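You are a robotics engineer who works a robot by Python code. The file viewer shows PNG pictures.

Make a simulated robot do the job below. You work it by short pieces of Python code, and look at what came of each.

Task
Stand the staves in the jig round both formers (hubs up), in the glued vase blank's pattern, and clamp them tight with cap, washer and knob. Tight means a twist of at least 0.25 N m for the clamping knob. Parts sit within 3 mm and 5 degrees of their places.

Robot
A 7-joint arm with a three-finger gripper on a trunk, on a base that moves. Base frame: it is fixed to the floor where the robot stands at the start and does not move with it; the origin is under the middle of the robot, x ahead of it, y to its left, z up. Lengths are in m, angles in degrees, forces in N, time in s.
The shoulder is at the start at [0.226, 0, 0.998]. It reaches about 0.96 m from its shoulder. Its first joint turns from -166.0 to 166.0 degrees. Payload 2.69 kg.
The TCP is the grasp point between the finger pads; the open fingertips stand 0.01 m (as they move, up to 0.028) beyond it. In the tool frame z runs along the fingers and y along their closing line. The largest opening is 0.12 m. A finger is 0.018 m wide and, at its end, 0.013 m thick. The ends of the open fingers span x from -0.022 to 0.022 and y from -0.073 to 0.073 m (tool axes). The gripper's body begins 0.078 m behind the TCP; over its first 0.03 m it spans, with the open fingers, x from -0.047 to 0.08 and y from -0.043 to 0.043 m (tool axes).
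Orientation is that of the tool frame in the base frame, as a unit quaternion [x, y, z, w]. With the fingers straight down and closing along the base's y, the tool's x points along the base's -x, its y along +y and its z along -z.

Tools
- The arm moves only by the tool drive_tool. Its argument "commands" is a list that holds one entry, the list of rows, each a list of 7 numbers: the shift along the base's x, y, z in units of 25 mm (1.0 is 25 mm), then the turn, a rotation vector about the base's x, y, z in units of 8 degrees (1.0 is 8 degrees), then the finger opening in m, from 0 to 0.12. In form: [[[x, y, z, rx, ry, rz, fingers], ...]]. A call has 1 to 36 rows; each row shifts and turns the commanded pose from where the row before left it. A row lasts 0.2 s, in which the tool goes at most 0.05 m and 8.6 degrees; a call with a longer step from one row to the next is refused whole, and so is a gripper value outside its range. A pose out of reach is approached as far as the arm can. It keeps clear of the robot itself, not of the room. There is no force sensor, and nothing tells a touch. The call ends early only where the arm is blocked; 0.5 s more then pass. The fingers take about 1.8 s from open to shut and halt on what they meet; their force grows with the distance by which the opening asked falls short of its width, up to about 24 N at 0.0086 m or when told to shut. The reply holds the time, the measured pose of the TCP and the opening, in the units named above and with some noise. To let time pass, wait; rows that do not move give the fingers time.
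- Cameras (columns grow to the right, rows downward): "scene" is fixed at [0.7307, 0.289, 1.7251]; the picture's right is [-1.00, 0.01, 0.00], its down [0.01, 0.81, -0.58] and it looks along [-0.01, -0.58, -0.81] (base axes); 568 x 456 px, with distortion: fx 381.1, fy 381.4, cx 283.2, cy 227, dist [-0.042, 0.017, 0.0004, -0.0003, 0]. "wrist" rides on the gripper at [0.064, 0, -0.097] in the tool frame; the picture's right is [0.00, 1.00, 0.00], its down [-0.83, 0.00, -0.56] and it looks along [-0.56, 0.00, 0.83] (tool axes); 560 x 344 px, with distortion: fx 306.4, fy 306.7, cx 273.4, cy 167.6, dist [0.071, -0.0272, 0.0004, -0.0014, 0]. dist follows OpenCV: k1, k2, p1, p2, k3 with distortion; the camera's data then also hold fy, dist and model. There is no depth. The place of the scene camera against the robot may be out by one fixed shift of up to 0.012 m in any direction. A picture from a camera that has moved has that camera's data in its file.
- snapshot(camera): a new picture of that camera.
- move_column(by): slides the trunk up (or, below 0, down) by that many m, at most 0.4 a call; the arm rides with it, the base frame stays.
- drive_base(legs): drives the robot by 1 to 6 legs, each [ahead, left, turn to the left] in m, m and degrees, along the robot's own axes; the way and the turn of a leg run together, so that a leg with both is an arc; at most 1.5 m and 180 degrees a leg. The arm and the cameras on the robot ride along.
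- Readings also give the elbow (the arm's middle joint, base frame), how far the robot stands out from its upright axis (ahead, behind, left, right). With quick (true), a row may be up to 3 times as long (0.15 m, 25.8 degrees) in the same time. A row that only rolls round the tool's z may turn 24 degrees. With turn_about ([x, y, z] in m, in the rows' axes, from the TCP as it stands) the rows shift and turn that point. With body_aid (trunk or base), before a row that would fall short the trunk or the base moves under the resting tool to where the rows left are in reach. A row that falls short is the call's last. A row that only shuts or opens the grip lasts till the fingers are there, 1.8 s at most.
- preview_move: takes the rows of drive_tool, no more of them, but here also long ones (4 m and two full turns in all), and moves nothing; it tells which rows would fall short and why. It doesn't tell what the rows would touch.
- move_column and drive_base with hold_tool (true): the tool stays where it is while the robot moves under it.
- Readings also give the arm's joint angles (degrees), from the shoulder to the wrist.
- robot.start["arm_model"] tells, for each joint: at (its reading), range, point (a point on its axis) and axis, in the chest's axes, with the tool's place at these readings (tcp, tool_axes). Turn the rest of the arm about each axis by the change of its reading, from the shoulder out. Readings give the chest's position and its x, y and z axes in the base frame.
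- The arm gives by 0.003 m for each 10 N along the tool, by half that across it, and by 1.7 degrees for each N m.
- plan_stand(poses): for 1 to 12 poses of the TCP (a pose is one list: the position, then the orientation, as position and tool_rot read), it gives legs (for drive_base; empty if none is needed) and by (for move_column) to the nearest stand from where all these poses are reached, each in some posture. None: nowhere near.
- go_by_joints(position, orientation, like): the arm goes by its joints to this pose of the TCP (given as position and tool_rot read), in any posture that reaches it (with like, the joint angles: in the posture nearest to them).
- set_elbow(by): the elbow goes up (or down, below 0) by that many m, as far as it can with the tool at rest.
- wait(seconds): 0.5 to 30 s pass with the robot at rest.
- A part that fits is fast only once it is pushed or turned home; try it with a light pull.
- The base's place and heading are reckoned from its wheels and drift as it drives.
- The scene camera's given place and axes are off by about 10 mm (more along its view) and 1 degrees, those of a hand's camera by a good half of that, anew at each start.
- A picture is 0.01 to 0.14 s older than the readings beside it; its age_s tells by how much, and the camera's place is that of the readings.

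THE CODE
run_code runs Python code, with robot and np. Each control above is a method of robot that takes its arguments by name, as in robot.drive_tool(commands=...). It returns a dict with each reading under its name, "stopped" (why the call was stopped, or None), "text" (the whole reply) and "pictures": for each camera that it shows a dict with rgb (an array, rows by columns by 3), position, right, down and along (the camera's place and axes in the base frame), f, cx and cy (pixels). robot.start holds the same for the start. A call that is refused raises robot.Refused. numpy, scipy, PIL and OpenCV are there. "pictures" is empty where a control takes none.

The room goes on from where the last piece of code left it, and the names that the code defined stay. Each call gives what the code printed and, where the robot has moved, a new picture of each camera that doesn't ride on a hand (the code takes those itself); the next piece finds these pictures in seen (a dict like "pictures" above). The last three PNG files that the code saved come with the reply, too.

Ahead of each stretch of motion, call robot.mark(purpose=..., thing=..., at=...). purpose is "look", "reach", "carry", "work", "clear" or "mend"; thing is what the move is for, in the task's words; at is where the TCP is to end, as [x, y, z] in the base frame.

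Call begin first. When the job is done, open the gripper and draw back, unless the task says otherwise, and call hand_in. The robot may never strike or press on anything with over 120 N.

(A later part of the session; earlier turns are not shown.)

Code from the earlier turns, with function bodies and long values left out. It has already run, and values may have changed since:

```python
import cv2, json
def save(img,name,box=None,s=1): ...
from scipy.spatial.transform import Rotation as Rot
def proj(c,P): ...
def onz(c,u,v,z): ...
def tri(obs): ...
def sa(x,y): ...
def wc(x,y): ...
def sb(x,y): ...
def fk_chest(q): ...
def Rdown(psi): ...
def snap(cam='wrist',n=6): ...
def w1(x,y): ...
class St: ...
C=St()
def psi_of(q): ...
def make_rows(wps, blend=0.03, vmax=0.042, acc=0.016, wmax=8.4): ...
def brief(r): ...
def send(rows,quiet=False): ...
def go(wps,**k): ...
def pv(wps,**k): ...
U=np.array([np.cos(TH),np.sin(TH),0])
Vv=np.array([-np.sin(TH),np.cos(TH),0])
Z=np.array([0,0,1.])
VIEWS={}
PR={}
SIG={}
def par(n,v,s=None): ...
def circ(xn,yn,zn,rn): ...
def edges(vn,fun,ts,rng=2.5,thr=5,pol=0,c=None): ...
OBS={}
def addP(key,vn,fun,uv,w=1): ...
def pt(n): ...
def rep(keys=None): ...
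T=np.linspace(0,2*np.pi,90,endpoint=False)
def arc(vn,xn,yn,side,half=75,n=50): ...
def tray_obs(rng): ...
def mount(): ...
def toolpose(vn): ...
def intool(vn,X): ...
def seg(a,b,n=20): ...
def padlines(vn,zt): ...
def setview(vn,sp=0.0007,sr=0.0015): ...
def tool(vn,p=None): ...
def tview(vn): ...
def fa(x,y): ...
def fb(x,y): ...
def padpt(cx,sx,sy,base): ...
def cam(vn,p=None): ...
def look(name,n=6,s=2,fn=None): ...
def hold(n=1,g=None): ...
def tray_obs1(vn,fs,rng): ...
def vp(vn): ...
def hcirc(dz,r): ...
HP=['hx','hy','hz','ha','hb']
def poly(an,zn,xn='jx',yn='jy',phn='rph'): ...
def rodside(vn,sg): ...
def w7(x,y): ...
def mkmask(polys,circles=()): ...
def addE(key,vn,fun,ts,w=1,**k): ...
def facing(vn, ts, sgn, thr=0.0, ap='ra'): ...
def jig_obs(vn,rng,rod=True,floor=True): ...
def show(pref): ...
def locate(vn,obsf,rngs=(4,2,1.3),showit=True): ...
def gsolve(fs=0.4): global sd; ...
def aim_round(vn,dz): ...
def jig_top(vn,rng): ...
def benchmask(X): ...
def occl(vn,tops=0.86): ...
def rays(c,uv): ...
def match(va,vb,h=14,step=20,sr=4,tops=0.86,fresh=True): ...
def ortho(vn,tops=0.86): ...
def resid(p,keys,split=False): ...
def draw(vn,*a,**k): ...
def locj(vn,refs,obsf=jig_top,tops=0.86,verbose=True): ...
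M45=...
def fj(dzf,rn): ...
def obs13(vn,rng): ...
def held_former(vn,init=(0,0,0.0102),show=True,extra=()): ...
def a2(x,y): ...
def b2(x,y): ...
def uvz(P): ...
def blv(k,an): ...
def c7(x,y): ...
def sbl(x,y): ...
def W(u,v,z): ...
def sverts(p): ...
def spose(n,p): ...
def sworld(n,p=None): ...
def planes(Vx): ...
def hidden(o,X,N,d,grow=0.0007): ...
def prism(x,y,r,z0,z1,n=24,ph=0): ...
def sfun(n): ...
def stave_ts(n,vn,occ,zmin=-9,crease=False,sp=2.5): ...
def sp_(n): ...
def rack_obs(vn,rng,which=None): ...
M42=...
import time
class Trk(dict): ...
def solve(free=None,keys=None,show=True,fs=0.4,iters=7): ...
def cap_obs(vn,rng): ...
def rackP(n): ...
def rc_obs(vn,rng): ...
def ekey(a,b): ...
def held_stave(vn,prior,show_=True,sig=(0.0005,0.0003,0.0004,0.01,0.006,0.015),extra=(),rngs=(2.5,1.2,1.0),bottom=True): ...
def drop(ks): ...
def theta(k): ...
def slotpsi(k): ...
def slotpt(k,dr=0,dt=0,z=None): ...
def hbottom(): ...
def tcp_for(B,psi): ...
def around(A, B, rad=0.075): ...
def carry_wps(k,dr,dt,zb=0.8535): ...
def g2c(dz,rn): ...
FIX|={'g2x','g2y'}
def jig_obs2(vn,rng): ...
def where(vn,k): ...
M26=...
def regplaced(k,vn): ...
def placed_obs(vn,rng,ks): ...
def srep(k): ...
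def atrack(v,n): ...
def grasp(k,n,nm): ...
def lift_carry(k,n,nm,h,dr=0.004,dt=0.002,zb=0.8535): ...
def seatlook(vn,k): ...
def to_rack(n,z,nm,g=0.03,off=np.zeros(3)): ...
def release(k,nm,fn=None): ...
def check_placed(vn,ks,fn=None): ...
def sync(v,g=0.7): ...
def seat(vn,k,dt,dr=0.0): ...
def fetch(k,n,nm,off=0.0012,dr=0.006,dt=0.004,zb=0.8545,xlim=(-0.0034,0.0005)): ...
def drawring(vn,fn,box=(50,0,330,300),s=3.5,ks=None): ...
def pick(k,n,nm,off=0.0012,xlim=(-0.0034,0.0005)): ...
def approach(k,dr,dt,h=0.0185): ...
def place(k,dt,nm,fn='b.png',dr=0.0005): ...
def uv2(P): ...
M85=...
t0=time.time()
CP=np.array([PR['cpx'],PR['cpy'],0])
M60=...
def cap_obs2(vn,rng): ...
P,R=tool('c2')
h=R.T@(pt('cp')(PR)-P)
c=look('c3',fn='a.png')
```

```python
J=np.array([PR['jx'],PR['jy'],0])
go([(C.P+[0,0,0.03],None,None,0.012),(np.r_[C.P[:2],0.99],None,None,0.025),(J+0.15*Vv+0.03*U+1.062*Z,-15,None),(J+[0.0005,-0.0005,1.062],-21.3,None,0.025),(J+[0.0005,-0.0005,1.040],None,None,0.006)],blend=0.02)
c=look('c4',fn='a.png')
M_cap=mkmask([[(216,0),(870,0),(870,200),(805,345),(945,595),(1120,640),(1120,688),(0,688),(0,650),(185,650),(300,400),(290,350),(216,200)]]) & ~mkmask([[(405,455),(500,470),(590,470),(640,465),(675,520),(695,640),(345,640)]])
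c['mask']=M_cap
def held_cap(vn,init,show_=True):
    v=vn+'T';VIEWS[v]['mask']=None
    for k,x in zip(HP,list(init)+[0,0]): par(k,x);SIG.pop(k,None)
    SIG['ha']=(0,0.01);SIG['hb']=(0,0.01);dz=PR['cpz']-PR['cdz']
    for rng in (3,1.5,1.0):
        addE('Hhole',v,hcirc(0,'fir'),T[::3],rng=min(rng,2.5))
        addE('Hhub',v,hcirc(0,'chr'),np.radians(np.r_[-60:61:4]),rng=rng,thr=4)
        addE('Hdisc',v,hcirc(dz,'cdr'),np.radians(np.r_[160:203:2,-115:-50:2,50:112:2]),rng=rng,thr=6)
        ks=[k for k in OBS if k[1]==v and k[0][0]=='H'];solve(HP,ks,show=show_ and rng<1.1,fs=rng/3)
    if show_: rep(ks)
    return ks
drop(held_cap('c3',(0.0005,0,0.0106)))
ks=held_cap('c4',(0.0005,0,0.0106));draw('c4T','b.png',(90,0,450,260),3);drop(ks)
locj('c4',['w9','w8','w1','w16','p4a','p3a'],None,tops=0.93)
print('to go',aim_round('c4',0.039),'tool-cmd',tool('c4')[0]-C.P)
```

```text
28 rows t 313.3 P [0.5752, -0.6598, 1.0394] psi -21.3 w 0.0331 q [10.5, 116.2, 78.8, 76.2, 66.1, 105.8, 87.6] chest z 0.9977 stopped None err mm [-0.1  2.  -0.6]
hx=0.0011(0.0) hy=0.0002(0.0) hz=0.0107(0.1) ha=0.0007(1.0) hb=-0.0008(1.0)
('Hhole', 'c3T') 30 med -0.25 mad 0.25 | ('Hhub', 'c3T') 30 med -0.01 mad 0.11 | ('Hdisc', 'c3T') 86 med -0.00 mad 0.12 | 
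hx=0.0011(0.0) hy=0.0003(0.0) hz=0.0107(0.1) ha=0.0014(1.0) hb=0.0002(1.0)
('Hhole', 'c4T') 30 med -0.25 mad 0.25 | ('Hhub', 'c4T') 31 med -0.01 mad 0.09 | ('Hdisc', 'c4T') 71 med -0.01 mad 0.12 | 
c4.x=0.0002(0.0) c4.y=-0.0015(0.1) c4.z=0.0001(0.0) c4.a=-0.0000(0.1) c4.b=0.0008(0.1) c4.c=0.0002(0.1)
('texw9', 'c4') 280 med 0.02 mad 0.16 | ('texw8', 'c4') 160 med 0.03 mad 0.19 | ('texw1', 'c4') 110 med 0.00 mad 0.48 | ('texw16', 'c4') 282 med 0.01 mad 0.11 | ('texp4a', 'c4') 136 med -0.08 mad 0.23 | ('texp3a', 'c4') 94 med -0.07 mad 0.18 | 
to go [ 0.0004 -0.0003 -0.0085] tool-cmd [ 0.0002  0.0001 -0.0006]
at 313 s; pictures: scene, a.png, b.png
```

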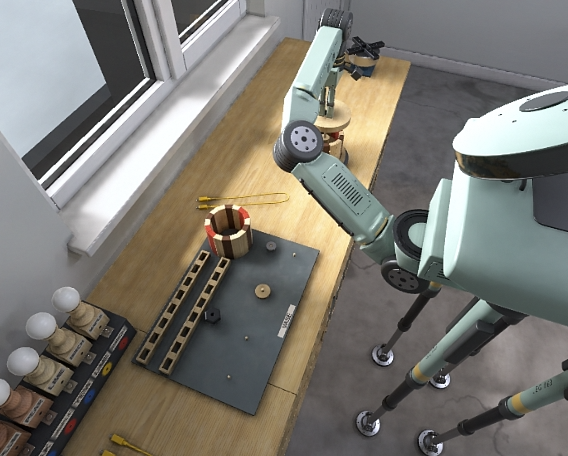

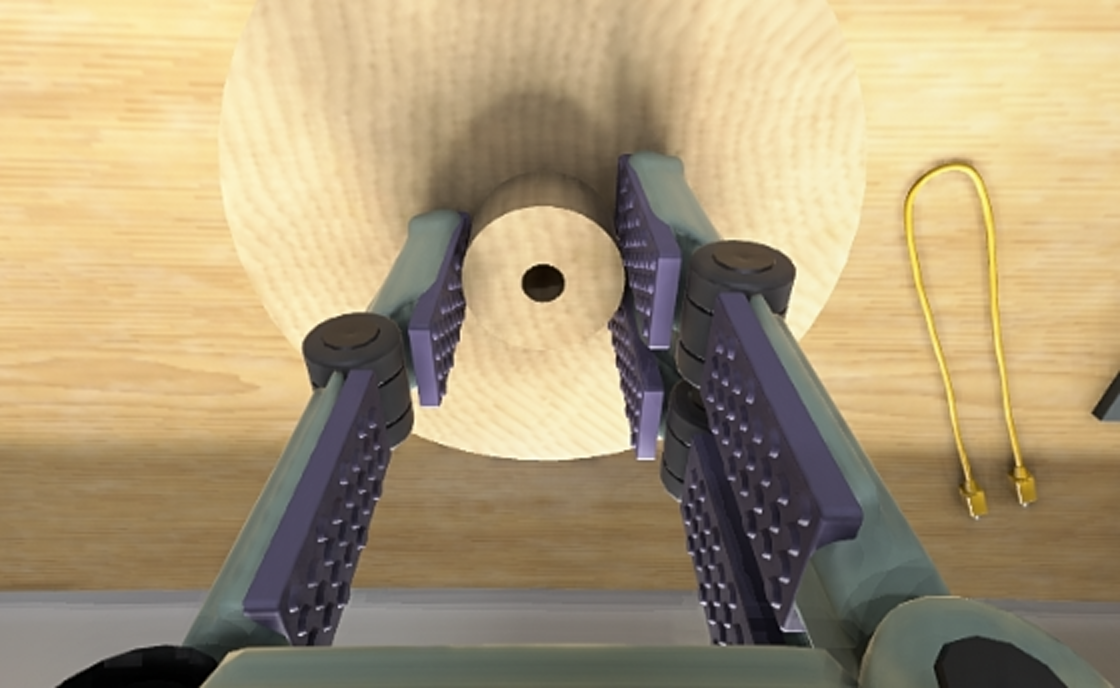

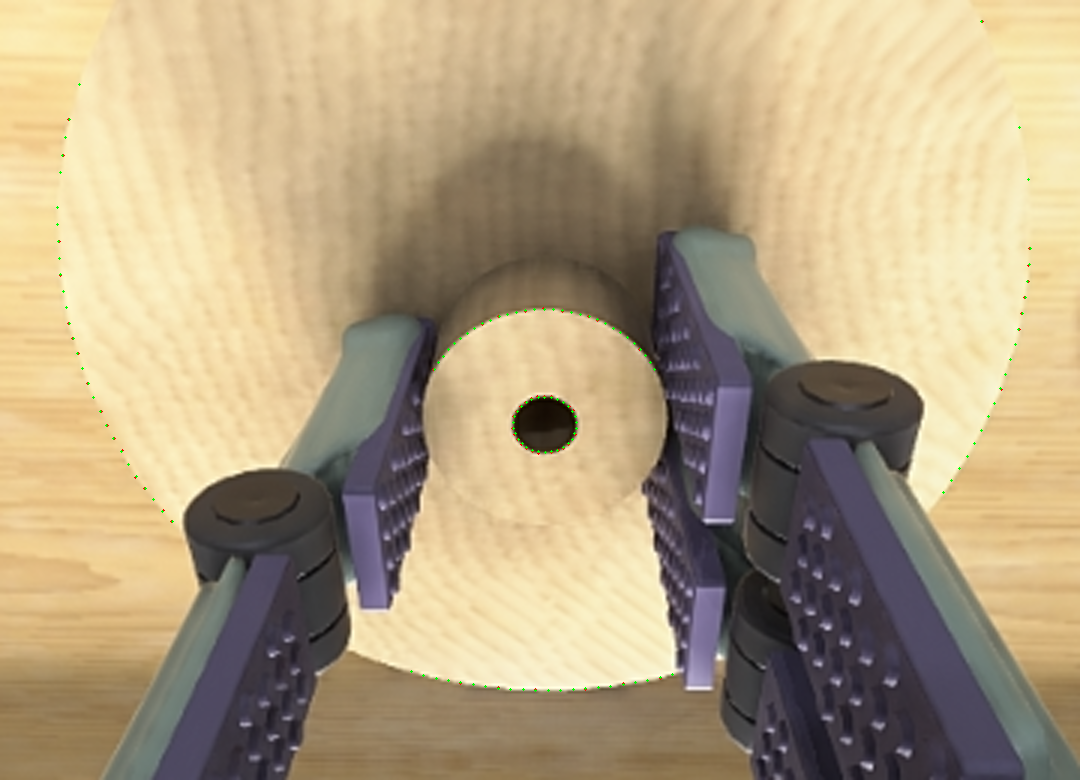

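```python
def capstep(name,dz,v=0.004,correct=True,prev=None):
    d=aim_round(prev,0.03) if correct else np.zeros(3)
    go([(C.P+[0.8*d[0],0.8*d[1],-dz],None,None,v)],blend=0)
    c=look(name);c['mask']=M_cap
    locj(name,['w9','w16','c4'],None,tops=0.93,verbose=False);drop([q for q in OBS if q[1]==name]);FIX.update(vp(name))
    drop(held_cap(name,(PR['hx'],PR['hy'],PR['hz']),False))
    e=tool(name)[0]-C.P;P,R=tool(name)
    print(name,'to go',(aim_round(name,0.03)*1e3).round(2),'tool-cmd',(e*1e3).round(2),'held',np.array([PR[k] for k in HP]),'hub top z %.4f'%(P+R@[PR['hx'],PR['hy'],PR['hz']])[2]);return e
e=capstep('c5',0.012,prev='c4')
if e[2]<0.001: e=capstep('c6',0.011,prev='c5')
```

```text
4 rows t 314.3 P [0.5768, -0.6624, 1.0289] psi -21.3 w 0.0331 q [10.0, 115.4, 79.2, 77.6, 66.5, 104.9, 87.1] chest z 0.9978 stopped None err mm [ 1.2 -0.4  0.9]
c5 to go [ 0.39 -0.19 -6.93] tool-cmd [-0.17  0.23  0.74] held [0.0011 0.0003 0.0107 0.0012 0.0002] hub top z 1.0180
3 rows t 315.2 P [0.5749, -0.662, 1.0186] psi -21.3 w 0.0331 q [9.7, 114.6, 79.6, 78.9, 67.0, 103.9, 86.6] chest z 0.9978 stopped None err mm [-1.   0.1  1.6]
c6 to go [0.68 0.11 3.96] tool-cmd [-0.8   0.08  0.84] held [ 0.0011  0.0003  0.0107  0.0014 -0.0003] hub top z 1.0071
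at 315 s; pictures: scene
```

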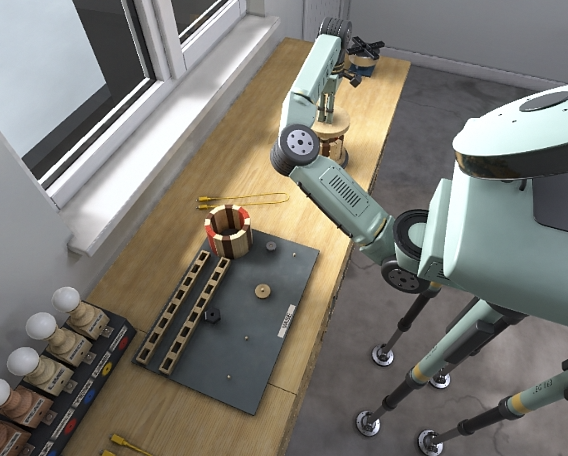

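```python
r=go([(C.P+[0.0003,0,-0.008],None,None,0.005)],blend=0)
assert r['position'][2]-C.P[2]<0.003
e=capstep('c7',C.P[2]+0.0008-(0.969+0.0107),0.008,False,'c6')
save(VIEWS['c7']['rgb'],'a.png',None,2)
sc=snap('scene',4);save(sc['rgb'],'b.png',(285,95,365,185),10)
```

```text
2 rows t 316.0 P [0.5771, -0.6611, 1.0096] psi -21.3 w 0.0331 q [9.2, 113.9, 79.9, 80.0, 67.4, 103.2, 86.3] chest z 0.9978 stopped None err mm [0.9 1.  0.6]
4 rows t 317.2 P [0.5766, -0.6614, 0.9818] psi -21.3 w 0.0331 q [8.3, 111.9, 81.2, 83.1, 68.8, 100.7, 85.2] chest z 0.9977 stopped None err mm [0.4 0.7 2.9]
c7 to go [-0.08 -0.58 41.06] tool-cmd [-0.31  0.79  1.84] held [ 0.0011  0.0003  0.0107  0.0017 -0.0002] hub top z 0.9700
at 317 s; pictures: scene, a.png, b.png
```

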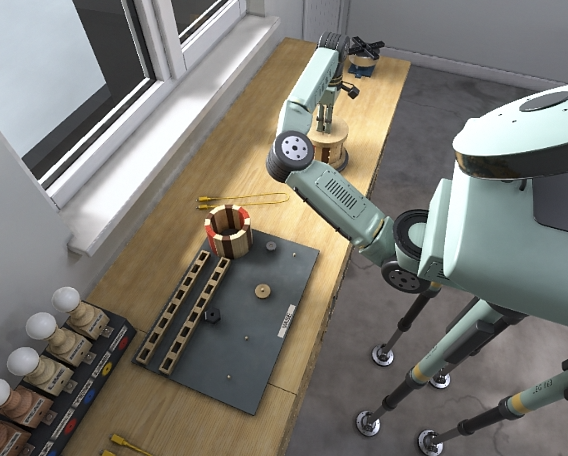

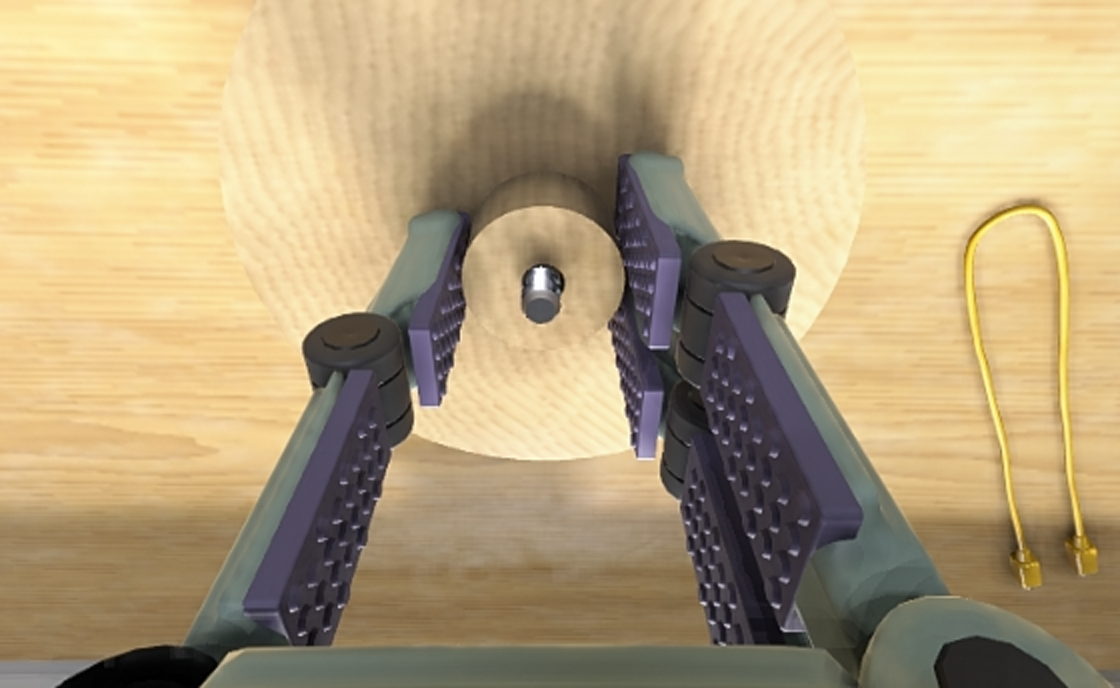

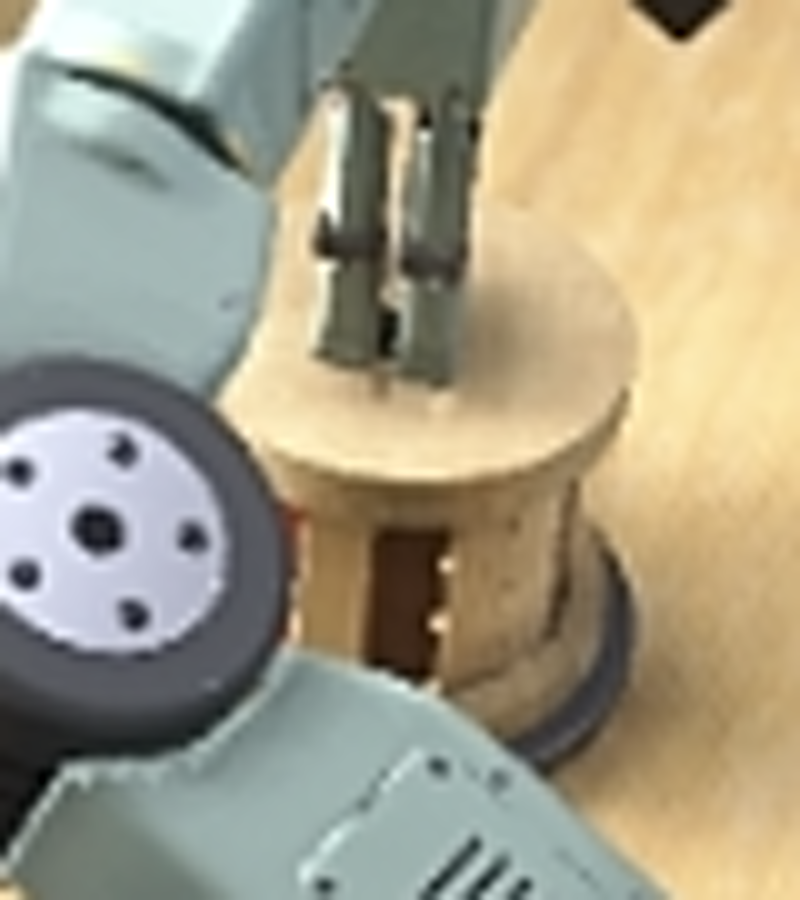

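```python
robot.mark(purpose='carry',thing='cap',at=[PR['jx'],PR['jy'],0.966])
e=capstep('c8',0.007,0.003,True,'c7')
if e[2]<0.003: e=capstep('c9',0.007,0.003,True,'c8')
```

```text
3 rows t 318.2 P [0.5761, -0.6617, 0.9737] psi -21.3 w 0.0331 q [8.2, 111.3, 81.6, 83.5, 69.2, 100.2, 85.1] chest z 0.9978 stopped None err mm [-0.   0.9  1.8]
c8 to go [-0.54  0.37 48.39] tool-cmd [0.22 0.28 1.52] held [ 0.0011  0.0003  0.0107  0.0012 -0.0002] hub top z 0.9627
3 rows t 319.3 P [0.5764, -0.6604, 0.9678] psi -21.3 w 0.0331 q [8.0, 110.9, 81.9, 84.3, 69.6, 99.6, 84.8] chest z 0.9978 stopped None err mm [0.7 1.9 2.9]
c9 to go [ 0.14 -0.22 54.47] tool-cmd [-0.12  0.62  2.46] held [ 0.0011  0.0003  0.0107  0.0012 -0.0024] hub top z 0.9566
at 319 s; pictures: scene
```

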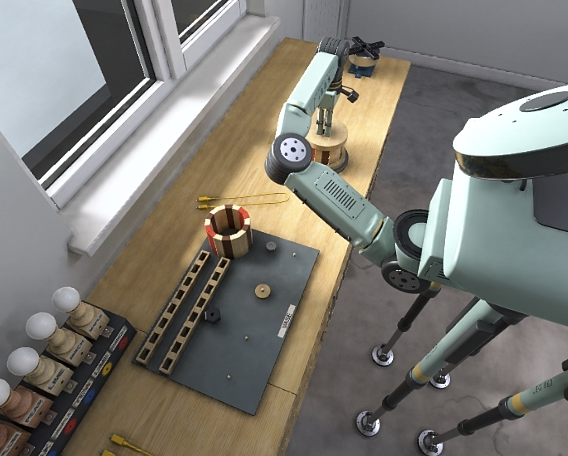

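```python
robot.mark(purpose='work',thing='cap',at=[PR['jx'],PR['jy'],0.966])
e=capstep('c10',0.003,0.002,False,'c9')
```

```text
2 rows t 319.8 P [0.5761, -0.6603, 0.9678] psi -21.3 w 0.0331 q [8.1, 110.9, 81.9, 84.3, 69.6, 99.6, 84.7] chest z 0.9980 stopped None err mm [0.4 2.  5.9]
c10 to go [ 0.41 -0.2  54.45] tool-cmd [-0.42  0.61  5.49] held [ 0.0011  0.0003  0.0107  0.0013 -0.0013] hub top z 0.9566
at 320 s; pictures: scene
```

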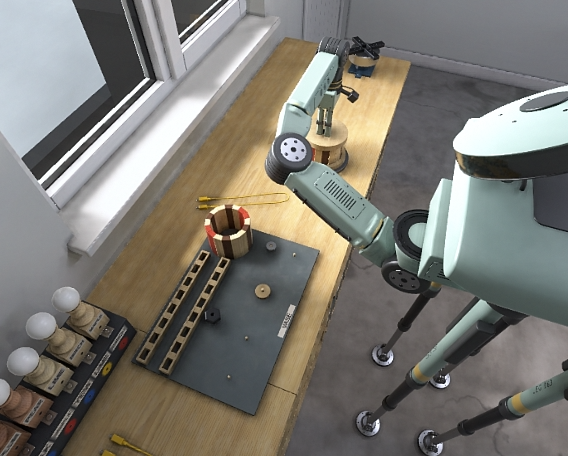

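```python
robot.mark(purpose='clear',thing='cap',at=[PR['jx'],PR['jy'],1.03])
send([[0,0,0.004/0.025,0,0,0,0.02],[0,0,0,0,0,0,0.05]])
c=look('c11',fn='b.png');c['mask']=M_cap
locj('c11',['w9','w16','c4'],None,tops=0.93,verbose=False);drop([q for q in OBS if q[1]=='c11']);FIX.update(vp('c11'))
drop(held_cap('c11',(PR['hx'],PR['hy'],PR['hz'])));P,R=tool('c11');print('cap hub',P+R@[PR['hx'],PR['hy'],PR['hz']],'normal',R@Rot.from_rotvec([PR['ha'],PR['hb'],0]).apply([0,0,1]),P-C.P);sync('c11',0.7)
WP=np.array([PR['wax'],PR['way'],0])
robot.mark(purpose='reach',thing='washer',at=[WP[0],WP[1],0.861])
go([(np.r_[C.P[:2],1.035],None,0.05,0.02),(WP+[0,0,0.99],-21.3,0.05),(WP+[0,0,0.90],-21.3,0.046,0.012)],blend=0.015)
c=look('a1',fn='a.png');c['mask']=M45
save(c['rgb'],'c.png',(225,70,320,160),10)
```

```text
2 rows t 320.7 P [0.5753, -0.6616, 0.9668] psi -21.3 w 0.0499 q [8.0, 110.9, 81.9, 84.5, 69.6, 99.5, 84.7] chest z 0.9977 stopped None err mm [-0.4  0.7  0.9]
hx=0.0004(0.1) hy=-0.0002(0.0) hz=0.0102(0.1) ha=0.0013(1.3) hb=-0.0021(1.1)
('Hhole', 'c11T') 22 med -0.29 mad 0.29 | ('Hhub', 'c11T') 31 med 0.03 mad 0.05 | ('Hdisc', 'c11T') 43 med 0.00 mad 0.13 | 
cap hub [ 0.5748 -0.6616  0.9565] normal [ 0.0017 -0.0007 -1.    ] [-0.0004  0.0007  0.0008]
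23 rows t 326.0 P [0.7514, -0.2899, 0.9001] psi -21.6 w 0.0463 q [-62.0, 101.3, 71.7, 127.4, 69.6, 97.3, 111.9] chest z 0.9969 stopped None err mm [ 0.8 -0.8  0.1]
at 326 s; pictures: scene, b.png, a.png, c.png
```

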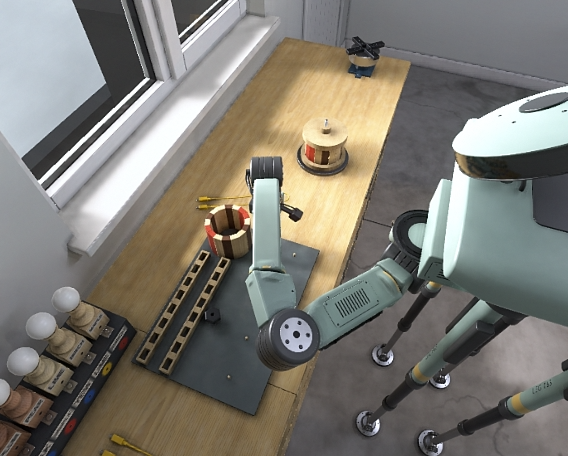

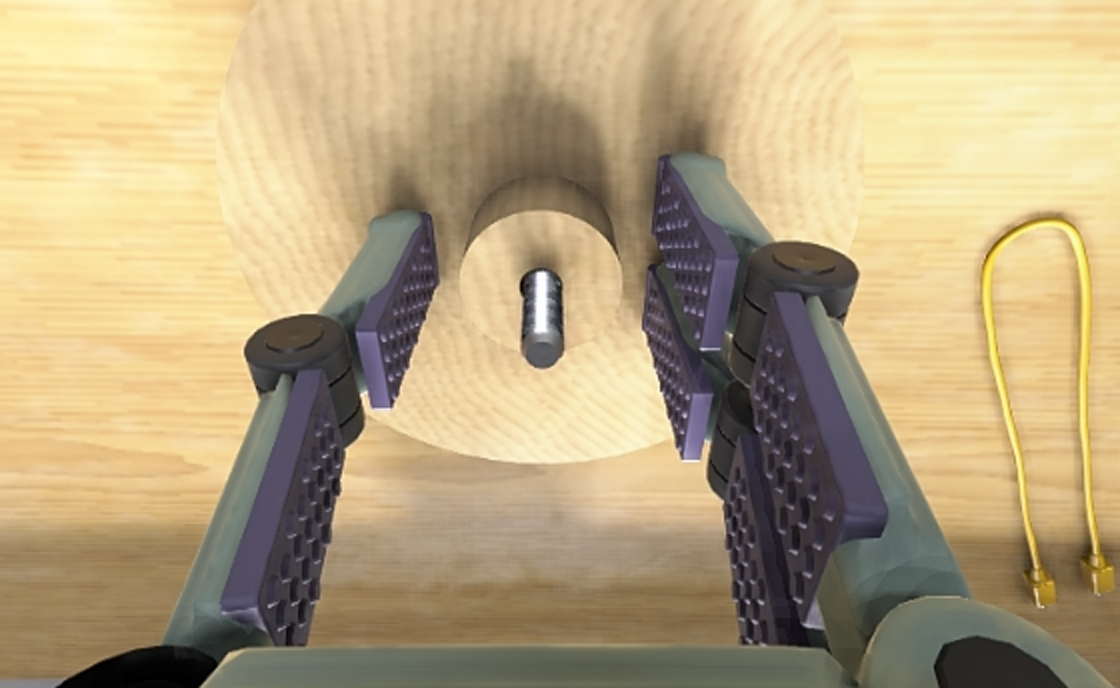

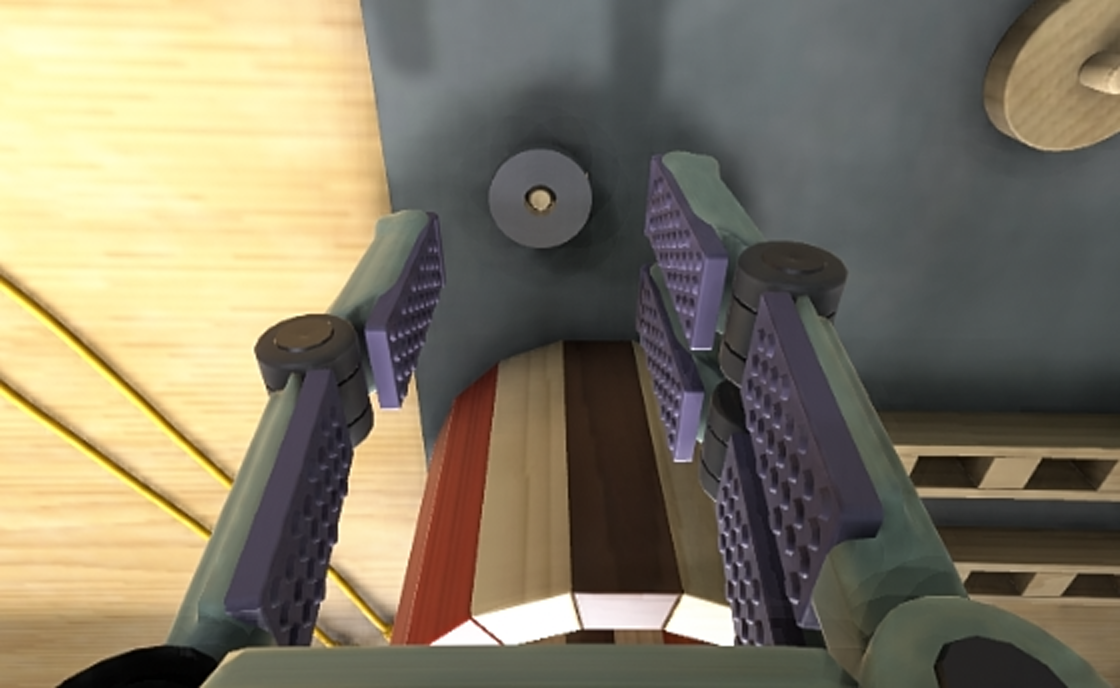

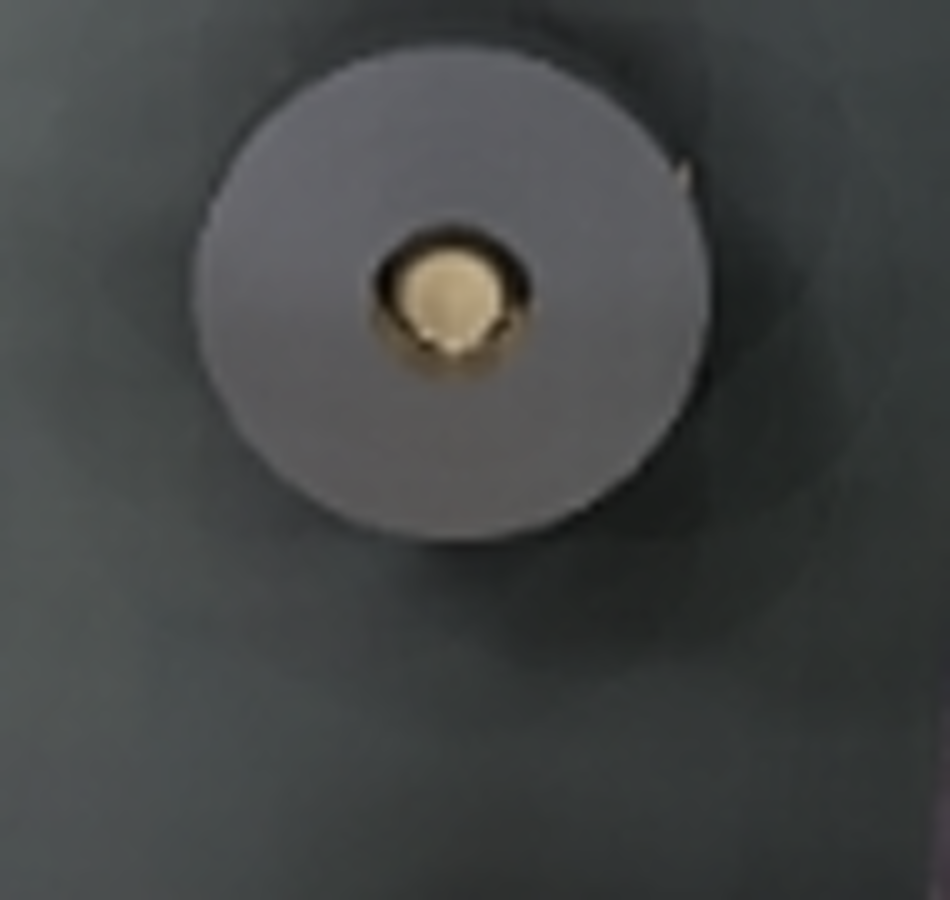

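```python
par('war',0.014);par('wir',0.0045);par('wbz',PR['waz']-0.004)
for v in('w0','w2','w7','s0'): OBS.pop(('wa',v),None)
def wa_obs(vn,rng,bot=False):
    addE('Wout',vn,circ('wax','way','waz','war'),arc(vn,'wax','way','far',85 if bot else 179,60),rng=rng,thr=4)
    if bot: addE('Wtop',vn,circ('wax','way','waz','war'),arc(vn,'wax','way','near',60,30),rng=min(rng,1.2),thr=3,w=0.6)
    if vn in('a1','w2','a2'): addE('Whole',vn,circ('wax','way','waz','wir'),arc(vn,'wax','way','near',90,16),rng=min(rng,2),thr=5)
for rng in(3,1.5,1.2):
    for v in('a1','w2'): wa_obs(v,rng)
    for v in('w7','r1'): wa_obs(v,rng,True)
    ks=[k for k in OBS if k[0][0]=='W'];solve(['wax','way','waz','war','wir']+vp('a1'),ks,fs=rng/3,show=rng<1.3)
rep(ks)
ex=[circ('wax','way','waz','war')(PR,T[::3])-[0,0,dz] for dz in(0.004,)]
draw('w7','a.png',(500,95,550,140),20,ex);draw('r1','b.png',(212,292,252,328),22,ex)
print(onz(cam('a1'),*wc(562,341),0.8262),np.array([blv(8.5,'blo')(PR)]))
```

```text
wax=0.7507(0.1) way=-0.2892(0.1) waz=0.8417(0.1) war=0.0140(0.0) wir=0.0043(0.1) a1.x=-0.0003(0.2) a1.y=0.0009(0.1) a1.z=-0.0005(0.5) a1.a=0.0003(1.5) a1.b=0.0001(1.5) a1.c=-0.0000(1.5)
('Wout', 'a1') 59 med 0.06 mad 0.07 | ('Whole', 'a1') 10 med 0.04 mad 0.12 | ('Wout', 'w2') 32 med -0.02 mad 0.07 | ('Whole', 'w2') 2 [-0.31 -0.08] | ('Wout', 'w7') 60 med 0.05 mad 0.07 | ('Wtop', 'w7') 30 med -0.04 mad 0.04 | ('Wout', 'r1') 60 med -0.05 mad 0.06 | ('Wtop', 'r1') 30 med -0.03 mad 0.04 | 
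[ 0.8064 -0.3038  0.8262] [[ 0.8071 -0.3031  0.921 ]]
at 326 s; pictures: a.png, b.png
```

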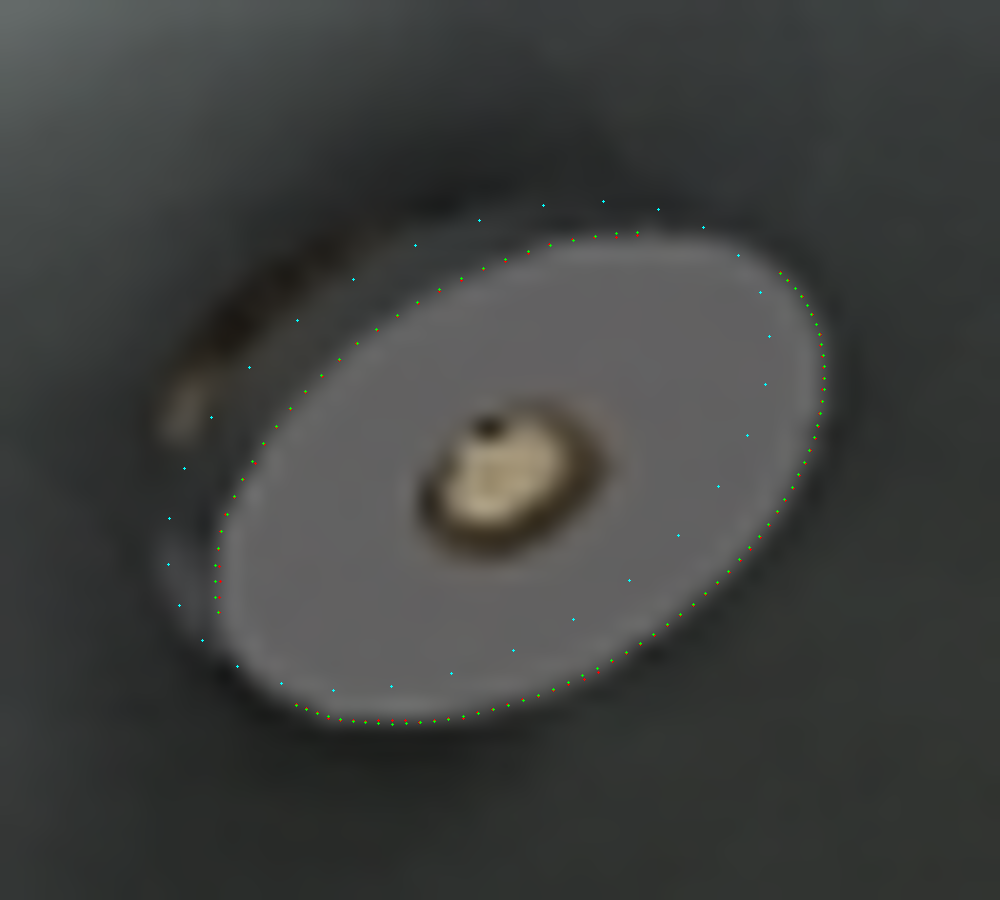

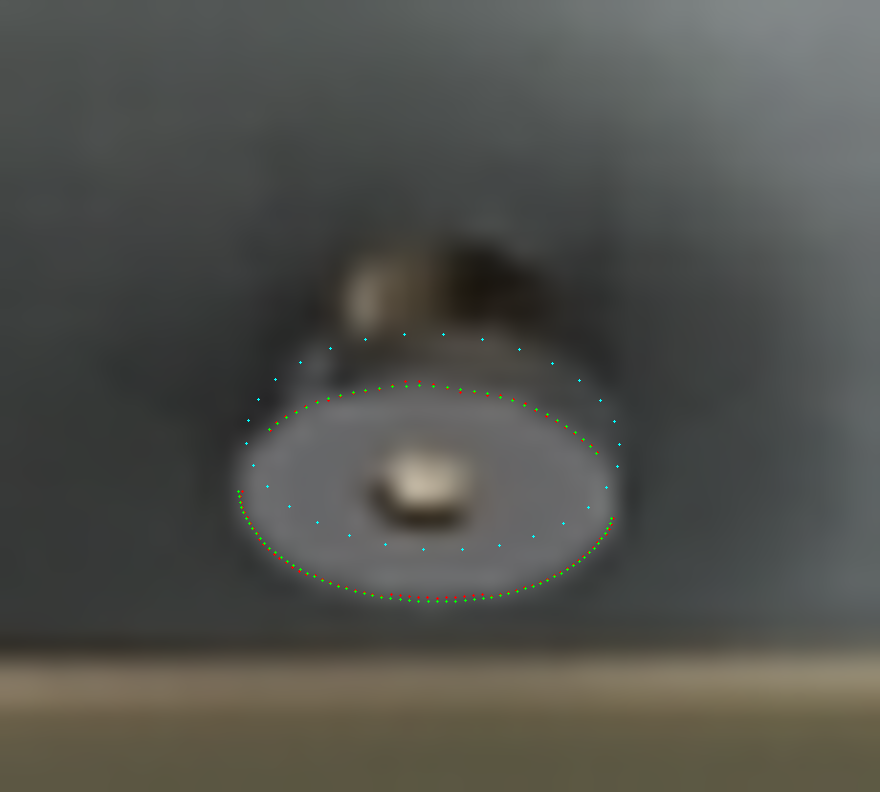

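```python
FIX|={'wbz'}
sync('a1',0.6);WP=np.array([PR['wax'],PR['way'],0])
go([(WP+[0,0,0.8610],-21.2,0.040,0.008)],blend=0)
c=look('a2');c['mask']=M42
locate('a2',wa_obs,showit=False);P,R=tool('a2');h=R.T@(pt('wa')(PR)-P);print('washer in tool',h,P-C.P);sync('a2',0.5)
save(c['rgb'],'b.png',(180,60,380,230),5)
assert np.abs(h[:2]).max()<0.0016 and 0.0172<h[2]<0.021
robot.mark(purpose='carry',thing='washer',at=[PR['jx'],PR['jy'],0.983])
send(hold(1,0.018))
go([(C.P+[0,0,0.03],None,None,0.01)],blend=0)
c=look('a3');save(c['rgb'],'a.png',(180,60,380,230),5)
```

```text
6 rows t 327.5 P [0.7519, -0.2893, 0.8619] psi -21.4 w 0.0405 q [-62.2, 98.9, 76.5, 129.7, 74.7, 94.7, 111.2] chest z 0.9969 stopped None err mm [ 1.2 -0.1  0.9]
washer in tool [ 0.0012 -0.0009  0.0208] [0.0014 0.0003 0.0015]
1 rows t 328.5 P [0.7517, -0.2894, 0.8618] psi -21.4 w 0.0269 q [-62.2, 98.9, 76.5, 129.8, 74.8, 94.6, 111.2] chest z 0.9969 stopped None err mm [ 0.3 -0.3  0.1]
4 rows t 329.7 P [0.7526, -0.2891, 0.8921] psi -21.4 w 0.0269 q [-61.9, 100.8, 72.6, 128.1, 70.9, 96.8, 111.6] chest z 0.9969 stopped None err mm [ 1.2 -0.   0.4]
at 330 s; pictures: scene, b.png, a.png
```

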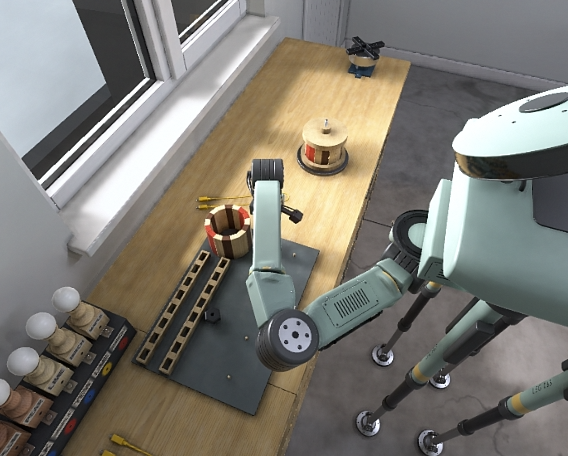

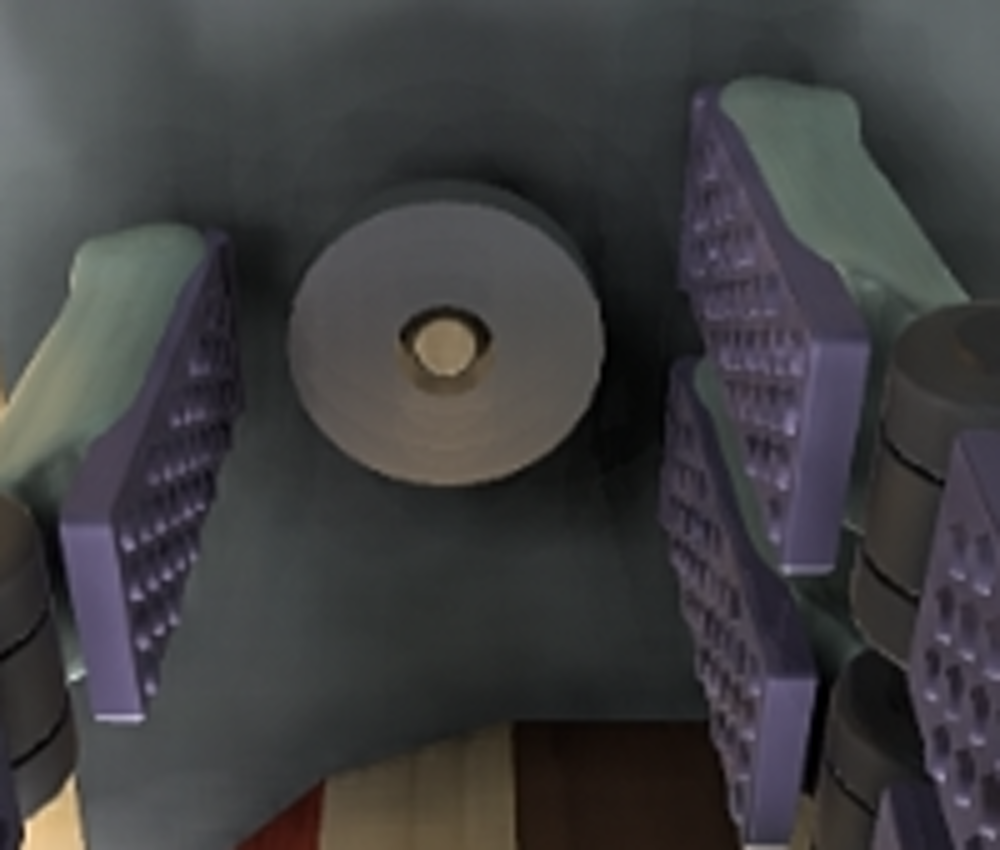

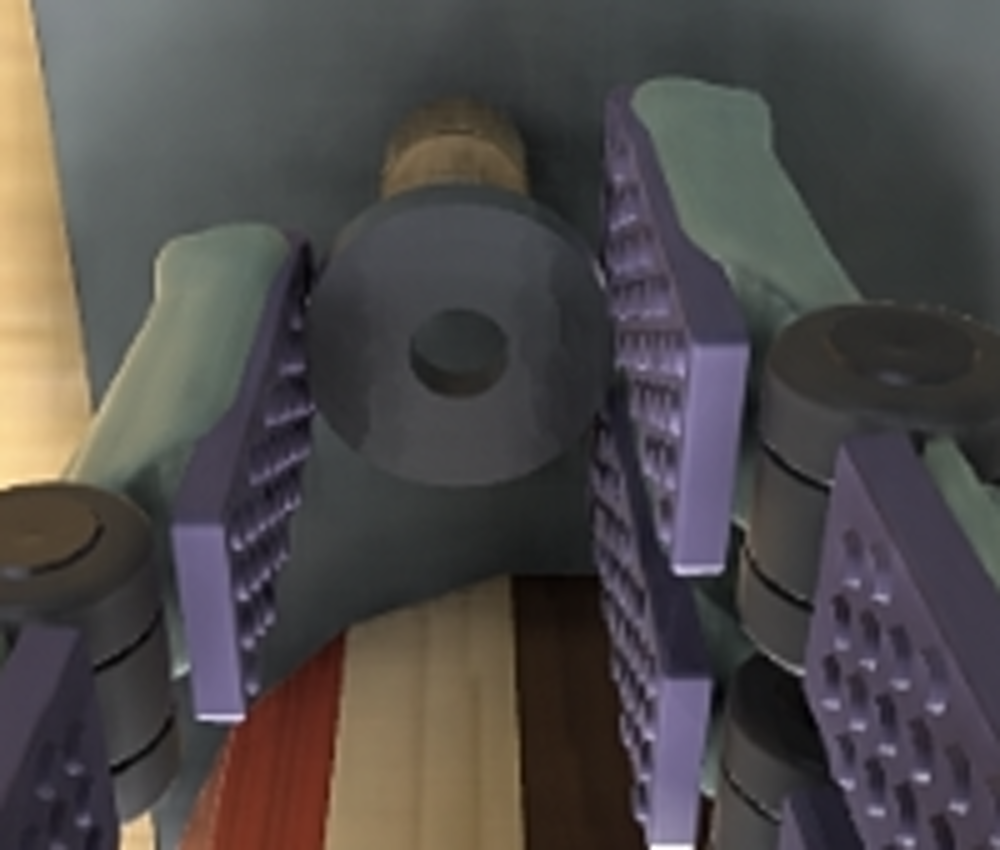

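```python
J=np.array([PR['jx'],PR['jy'],0]);o=-Rdown(-21.3).as_matrix()@[0.0011,0.0002,0]
go([(np.r_[C.P[:2],0.965],None,None,0.025),(J+0.10*Vv+0.03*U+1.036*Z,-21.3,None),(J+o+1.036*Z,-21.3,None,0.025),(J+o+1.0145*Z,None,None,0.006)],blend=0.02)
c=look('a4',fn='a.png')
M_w=M26|mkmask([],[(544,255,70)]);c['mask']=M_w
def topobs(vn,rng):
    addE('Cdisc',vn,lambda p,t:np.c_[p['jx']+p['cdr']*np.cos(t),p['jy']+p['cdr']*np.sin(t),np.full(len(t),p['capz']-0.02)],np.linspace(0,2*np.pi,160,endpoint=False),rng=rng,thr=8,w=0.3)
par('capz',0.9566);FIX|={'capz'}
def held_washer(vn,init,show_=True):
    v=vn+'T';VIEWS[v]['mask']=None
    for k,x in zip(HP,list(init)+[0,0]): par(k,x);SIG.pop(k,None)
    SIG['ha']=(0,0.01);SIG['hb']=(0,0.01);SIG['hz']=(init[2],0.0004)
    for rng in (3,1.5,1.0):
        addE('Hhole',v,hcirc(0,'wir'),np.radians(np.r_[-80:81:10]),rng=min(rng,2),thr=4)
        addE('Hhub',v,hcirc(0,'war'),np.radians(np.r_[125:236:4]),rng=rng,thr=4)
        addE('Hbot',v,hcirc(0.005,'war'),np.radians(np.r_[-55:56:4]),rng=rng,thr=4)
        ks=[k for k in OBS if k[1]==v and k[0][0]=='H'];solve(HP,ks,show=show_ and rng<1.1,fs=rng/3)
    if show_: rep(ks)
    return ks
ks=held_washer('a4',(0.0011,0.0002,0.0208));draw('a4T','b.png',(200,50,350,190),6);drop(ks)
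def locT(vn,tops=0.96):
    for it,rng in enumerate((3,1.3)):
        n=[match(a,vn,tops=tops,fresh=(i==0)) for i,a in enumerate(['w9','w16','w8','c4'])]
        ks=[k for k in OBS if k[1]==vn];solve(vp(vn),ks,show=False,fs=1.0 if it==0 else 0.4)
    drop(ks);FIX.update(vp(vn));return n
_occl=occl
def occl(vn,tops=0.86):
    m=_occl(vn,min(tops,0.93)).astype(np.uint8)
    if tops>0.95:
        c=cam(vn);X=np.vstack([np.c_[PR['jx']+0.075*np.cos(T),PR['jy']+0.075*np.sin(T),np.full(len(T),z)] for z in(0.915,0.94)])
        cv2.fillConvexPoly(m,cv2.convexHull(np.clip(proj(c,X),-5000,5000).astype(np.int32)),1)
    return m>0
print(locT('a4'));print('to go',aim_round('a4',0.005),'tool-cmd',tool('a4')[0]-C.P)
```

```text
21 rows t 334.3 P [0.5774, -0.6619, 1.0162] psi -21.6 w 0.0269 q [9.3, 116.0, 81.6, 78.9, 65.3, 102.2, 87.6] chest z 0.9968 stopped None err mm [ 1.7 -0.1  1.7]
hx=0.0009(0.1) hy=0.0002(0.1) hz=0.0211(0.3) ha=0.0007(8.6) hb=0.0009(7.8)
('Hhole', 'a4T') 17 med -0.15 mad 0.26 | ('Hhub', 'a4T') 28 med 0.01 mad 0.01 | ('Hbot', 'a4T') 28 med 0.10 mad 0.10 | 
[176, 172, 97, 127]
to go [-0.0009  0.0011 -0.0082] tool-cmd [ 0.0008 -0.001   0.0009]
at 334 s; pictures: scene, a.png, b.png
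```

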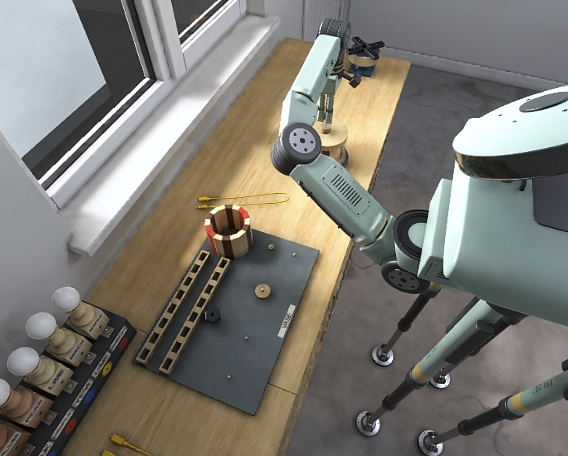

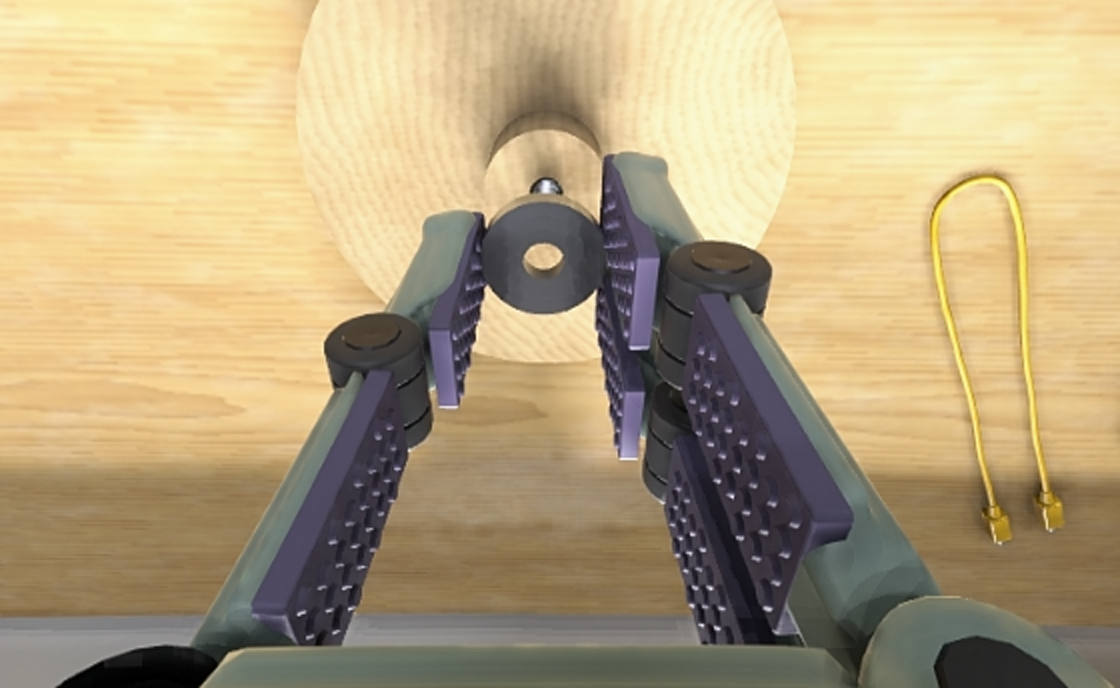

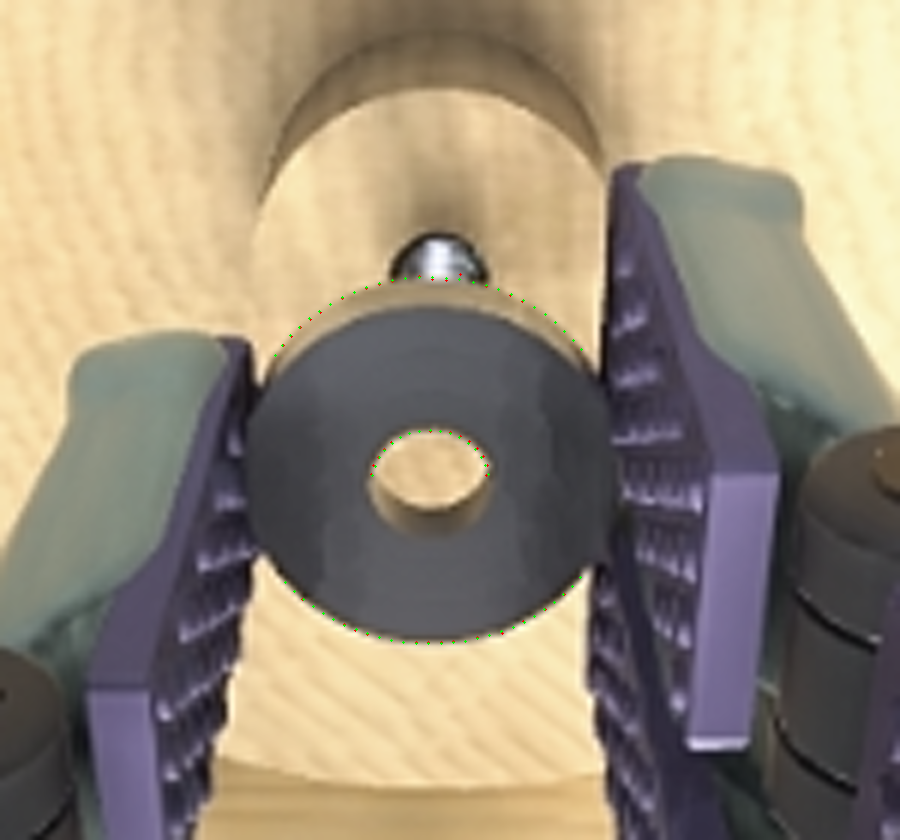

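```python
def wstep(name,prev,dz,v=0.003,g=0.8):
    d=aim_round(prev,0.005)
    go([(C.P+[g*d[0],g*d[1],-dz],None,None,v)],blend=0)
    c=look(name);c['mask']=M_w;locT(name);drop(held_washer(name,(PR['hx'],PR['hy'],PR['hz']),False))
    e=tool(name)[0]-C.P;d=aim_round(name,0.005);print(name,'to go',(d*1e3).round(2),'tool-cmd',(e*1e3).round(2),np.array([PR[k] for k in HP]));return d,e
d,e=wstep('a5','a4',0.0062)
if np.hypot(*d[:2])<1.0e-3:
    d,e2=wstep('a6','a5',0.006)
    save(VIEWS['a6']['rgb'],'a.png',(200,50,350,190),6)
```

```text
3 rows t 335.3 P [0.576, -0.662, 1.0096] psi -21.6 w 0.0269 q [9.0, 115.6, 81.8, 79.8, 65.5, 101.6, 87.1] chest z 0.9968 stopped None err mm [ 1.  -1.   1.3]
a5 to go [ 0.07  0.22 -2.1 ] tool-cmd [ 0.43 -1.    1.16] [0.0008 0.0002 0.0213 0.001  0.0013]
3 rows t 336.1 P [0.5752, -0.6619, 1.0029] psi -21.6 w 0.0269 q [8.7, 115.2, 82.0, 80.7, 65.8, 101.1, 86.8] chest z 0.9968 stopped None err mm [ 0.1 -1.1  0.6]
a6 to go [ 0.09 -0.03  4.3 ] tool-cmd [ 0.34 -0.95  0.76] [0.0008 0.0003 0.0213 0.003  0.0007]
at 336 s; pictures: scene, a.png
```

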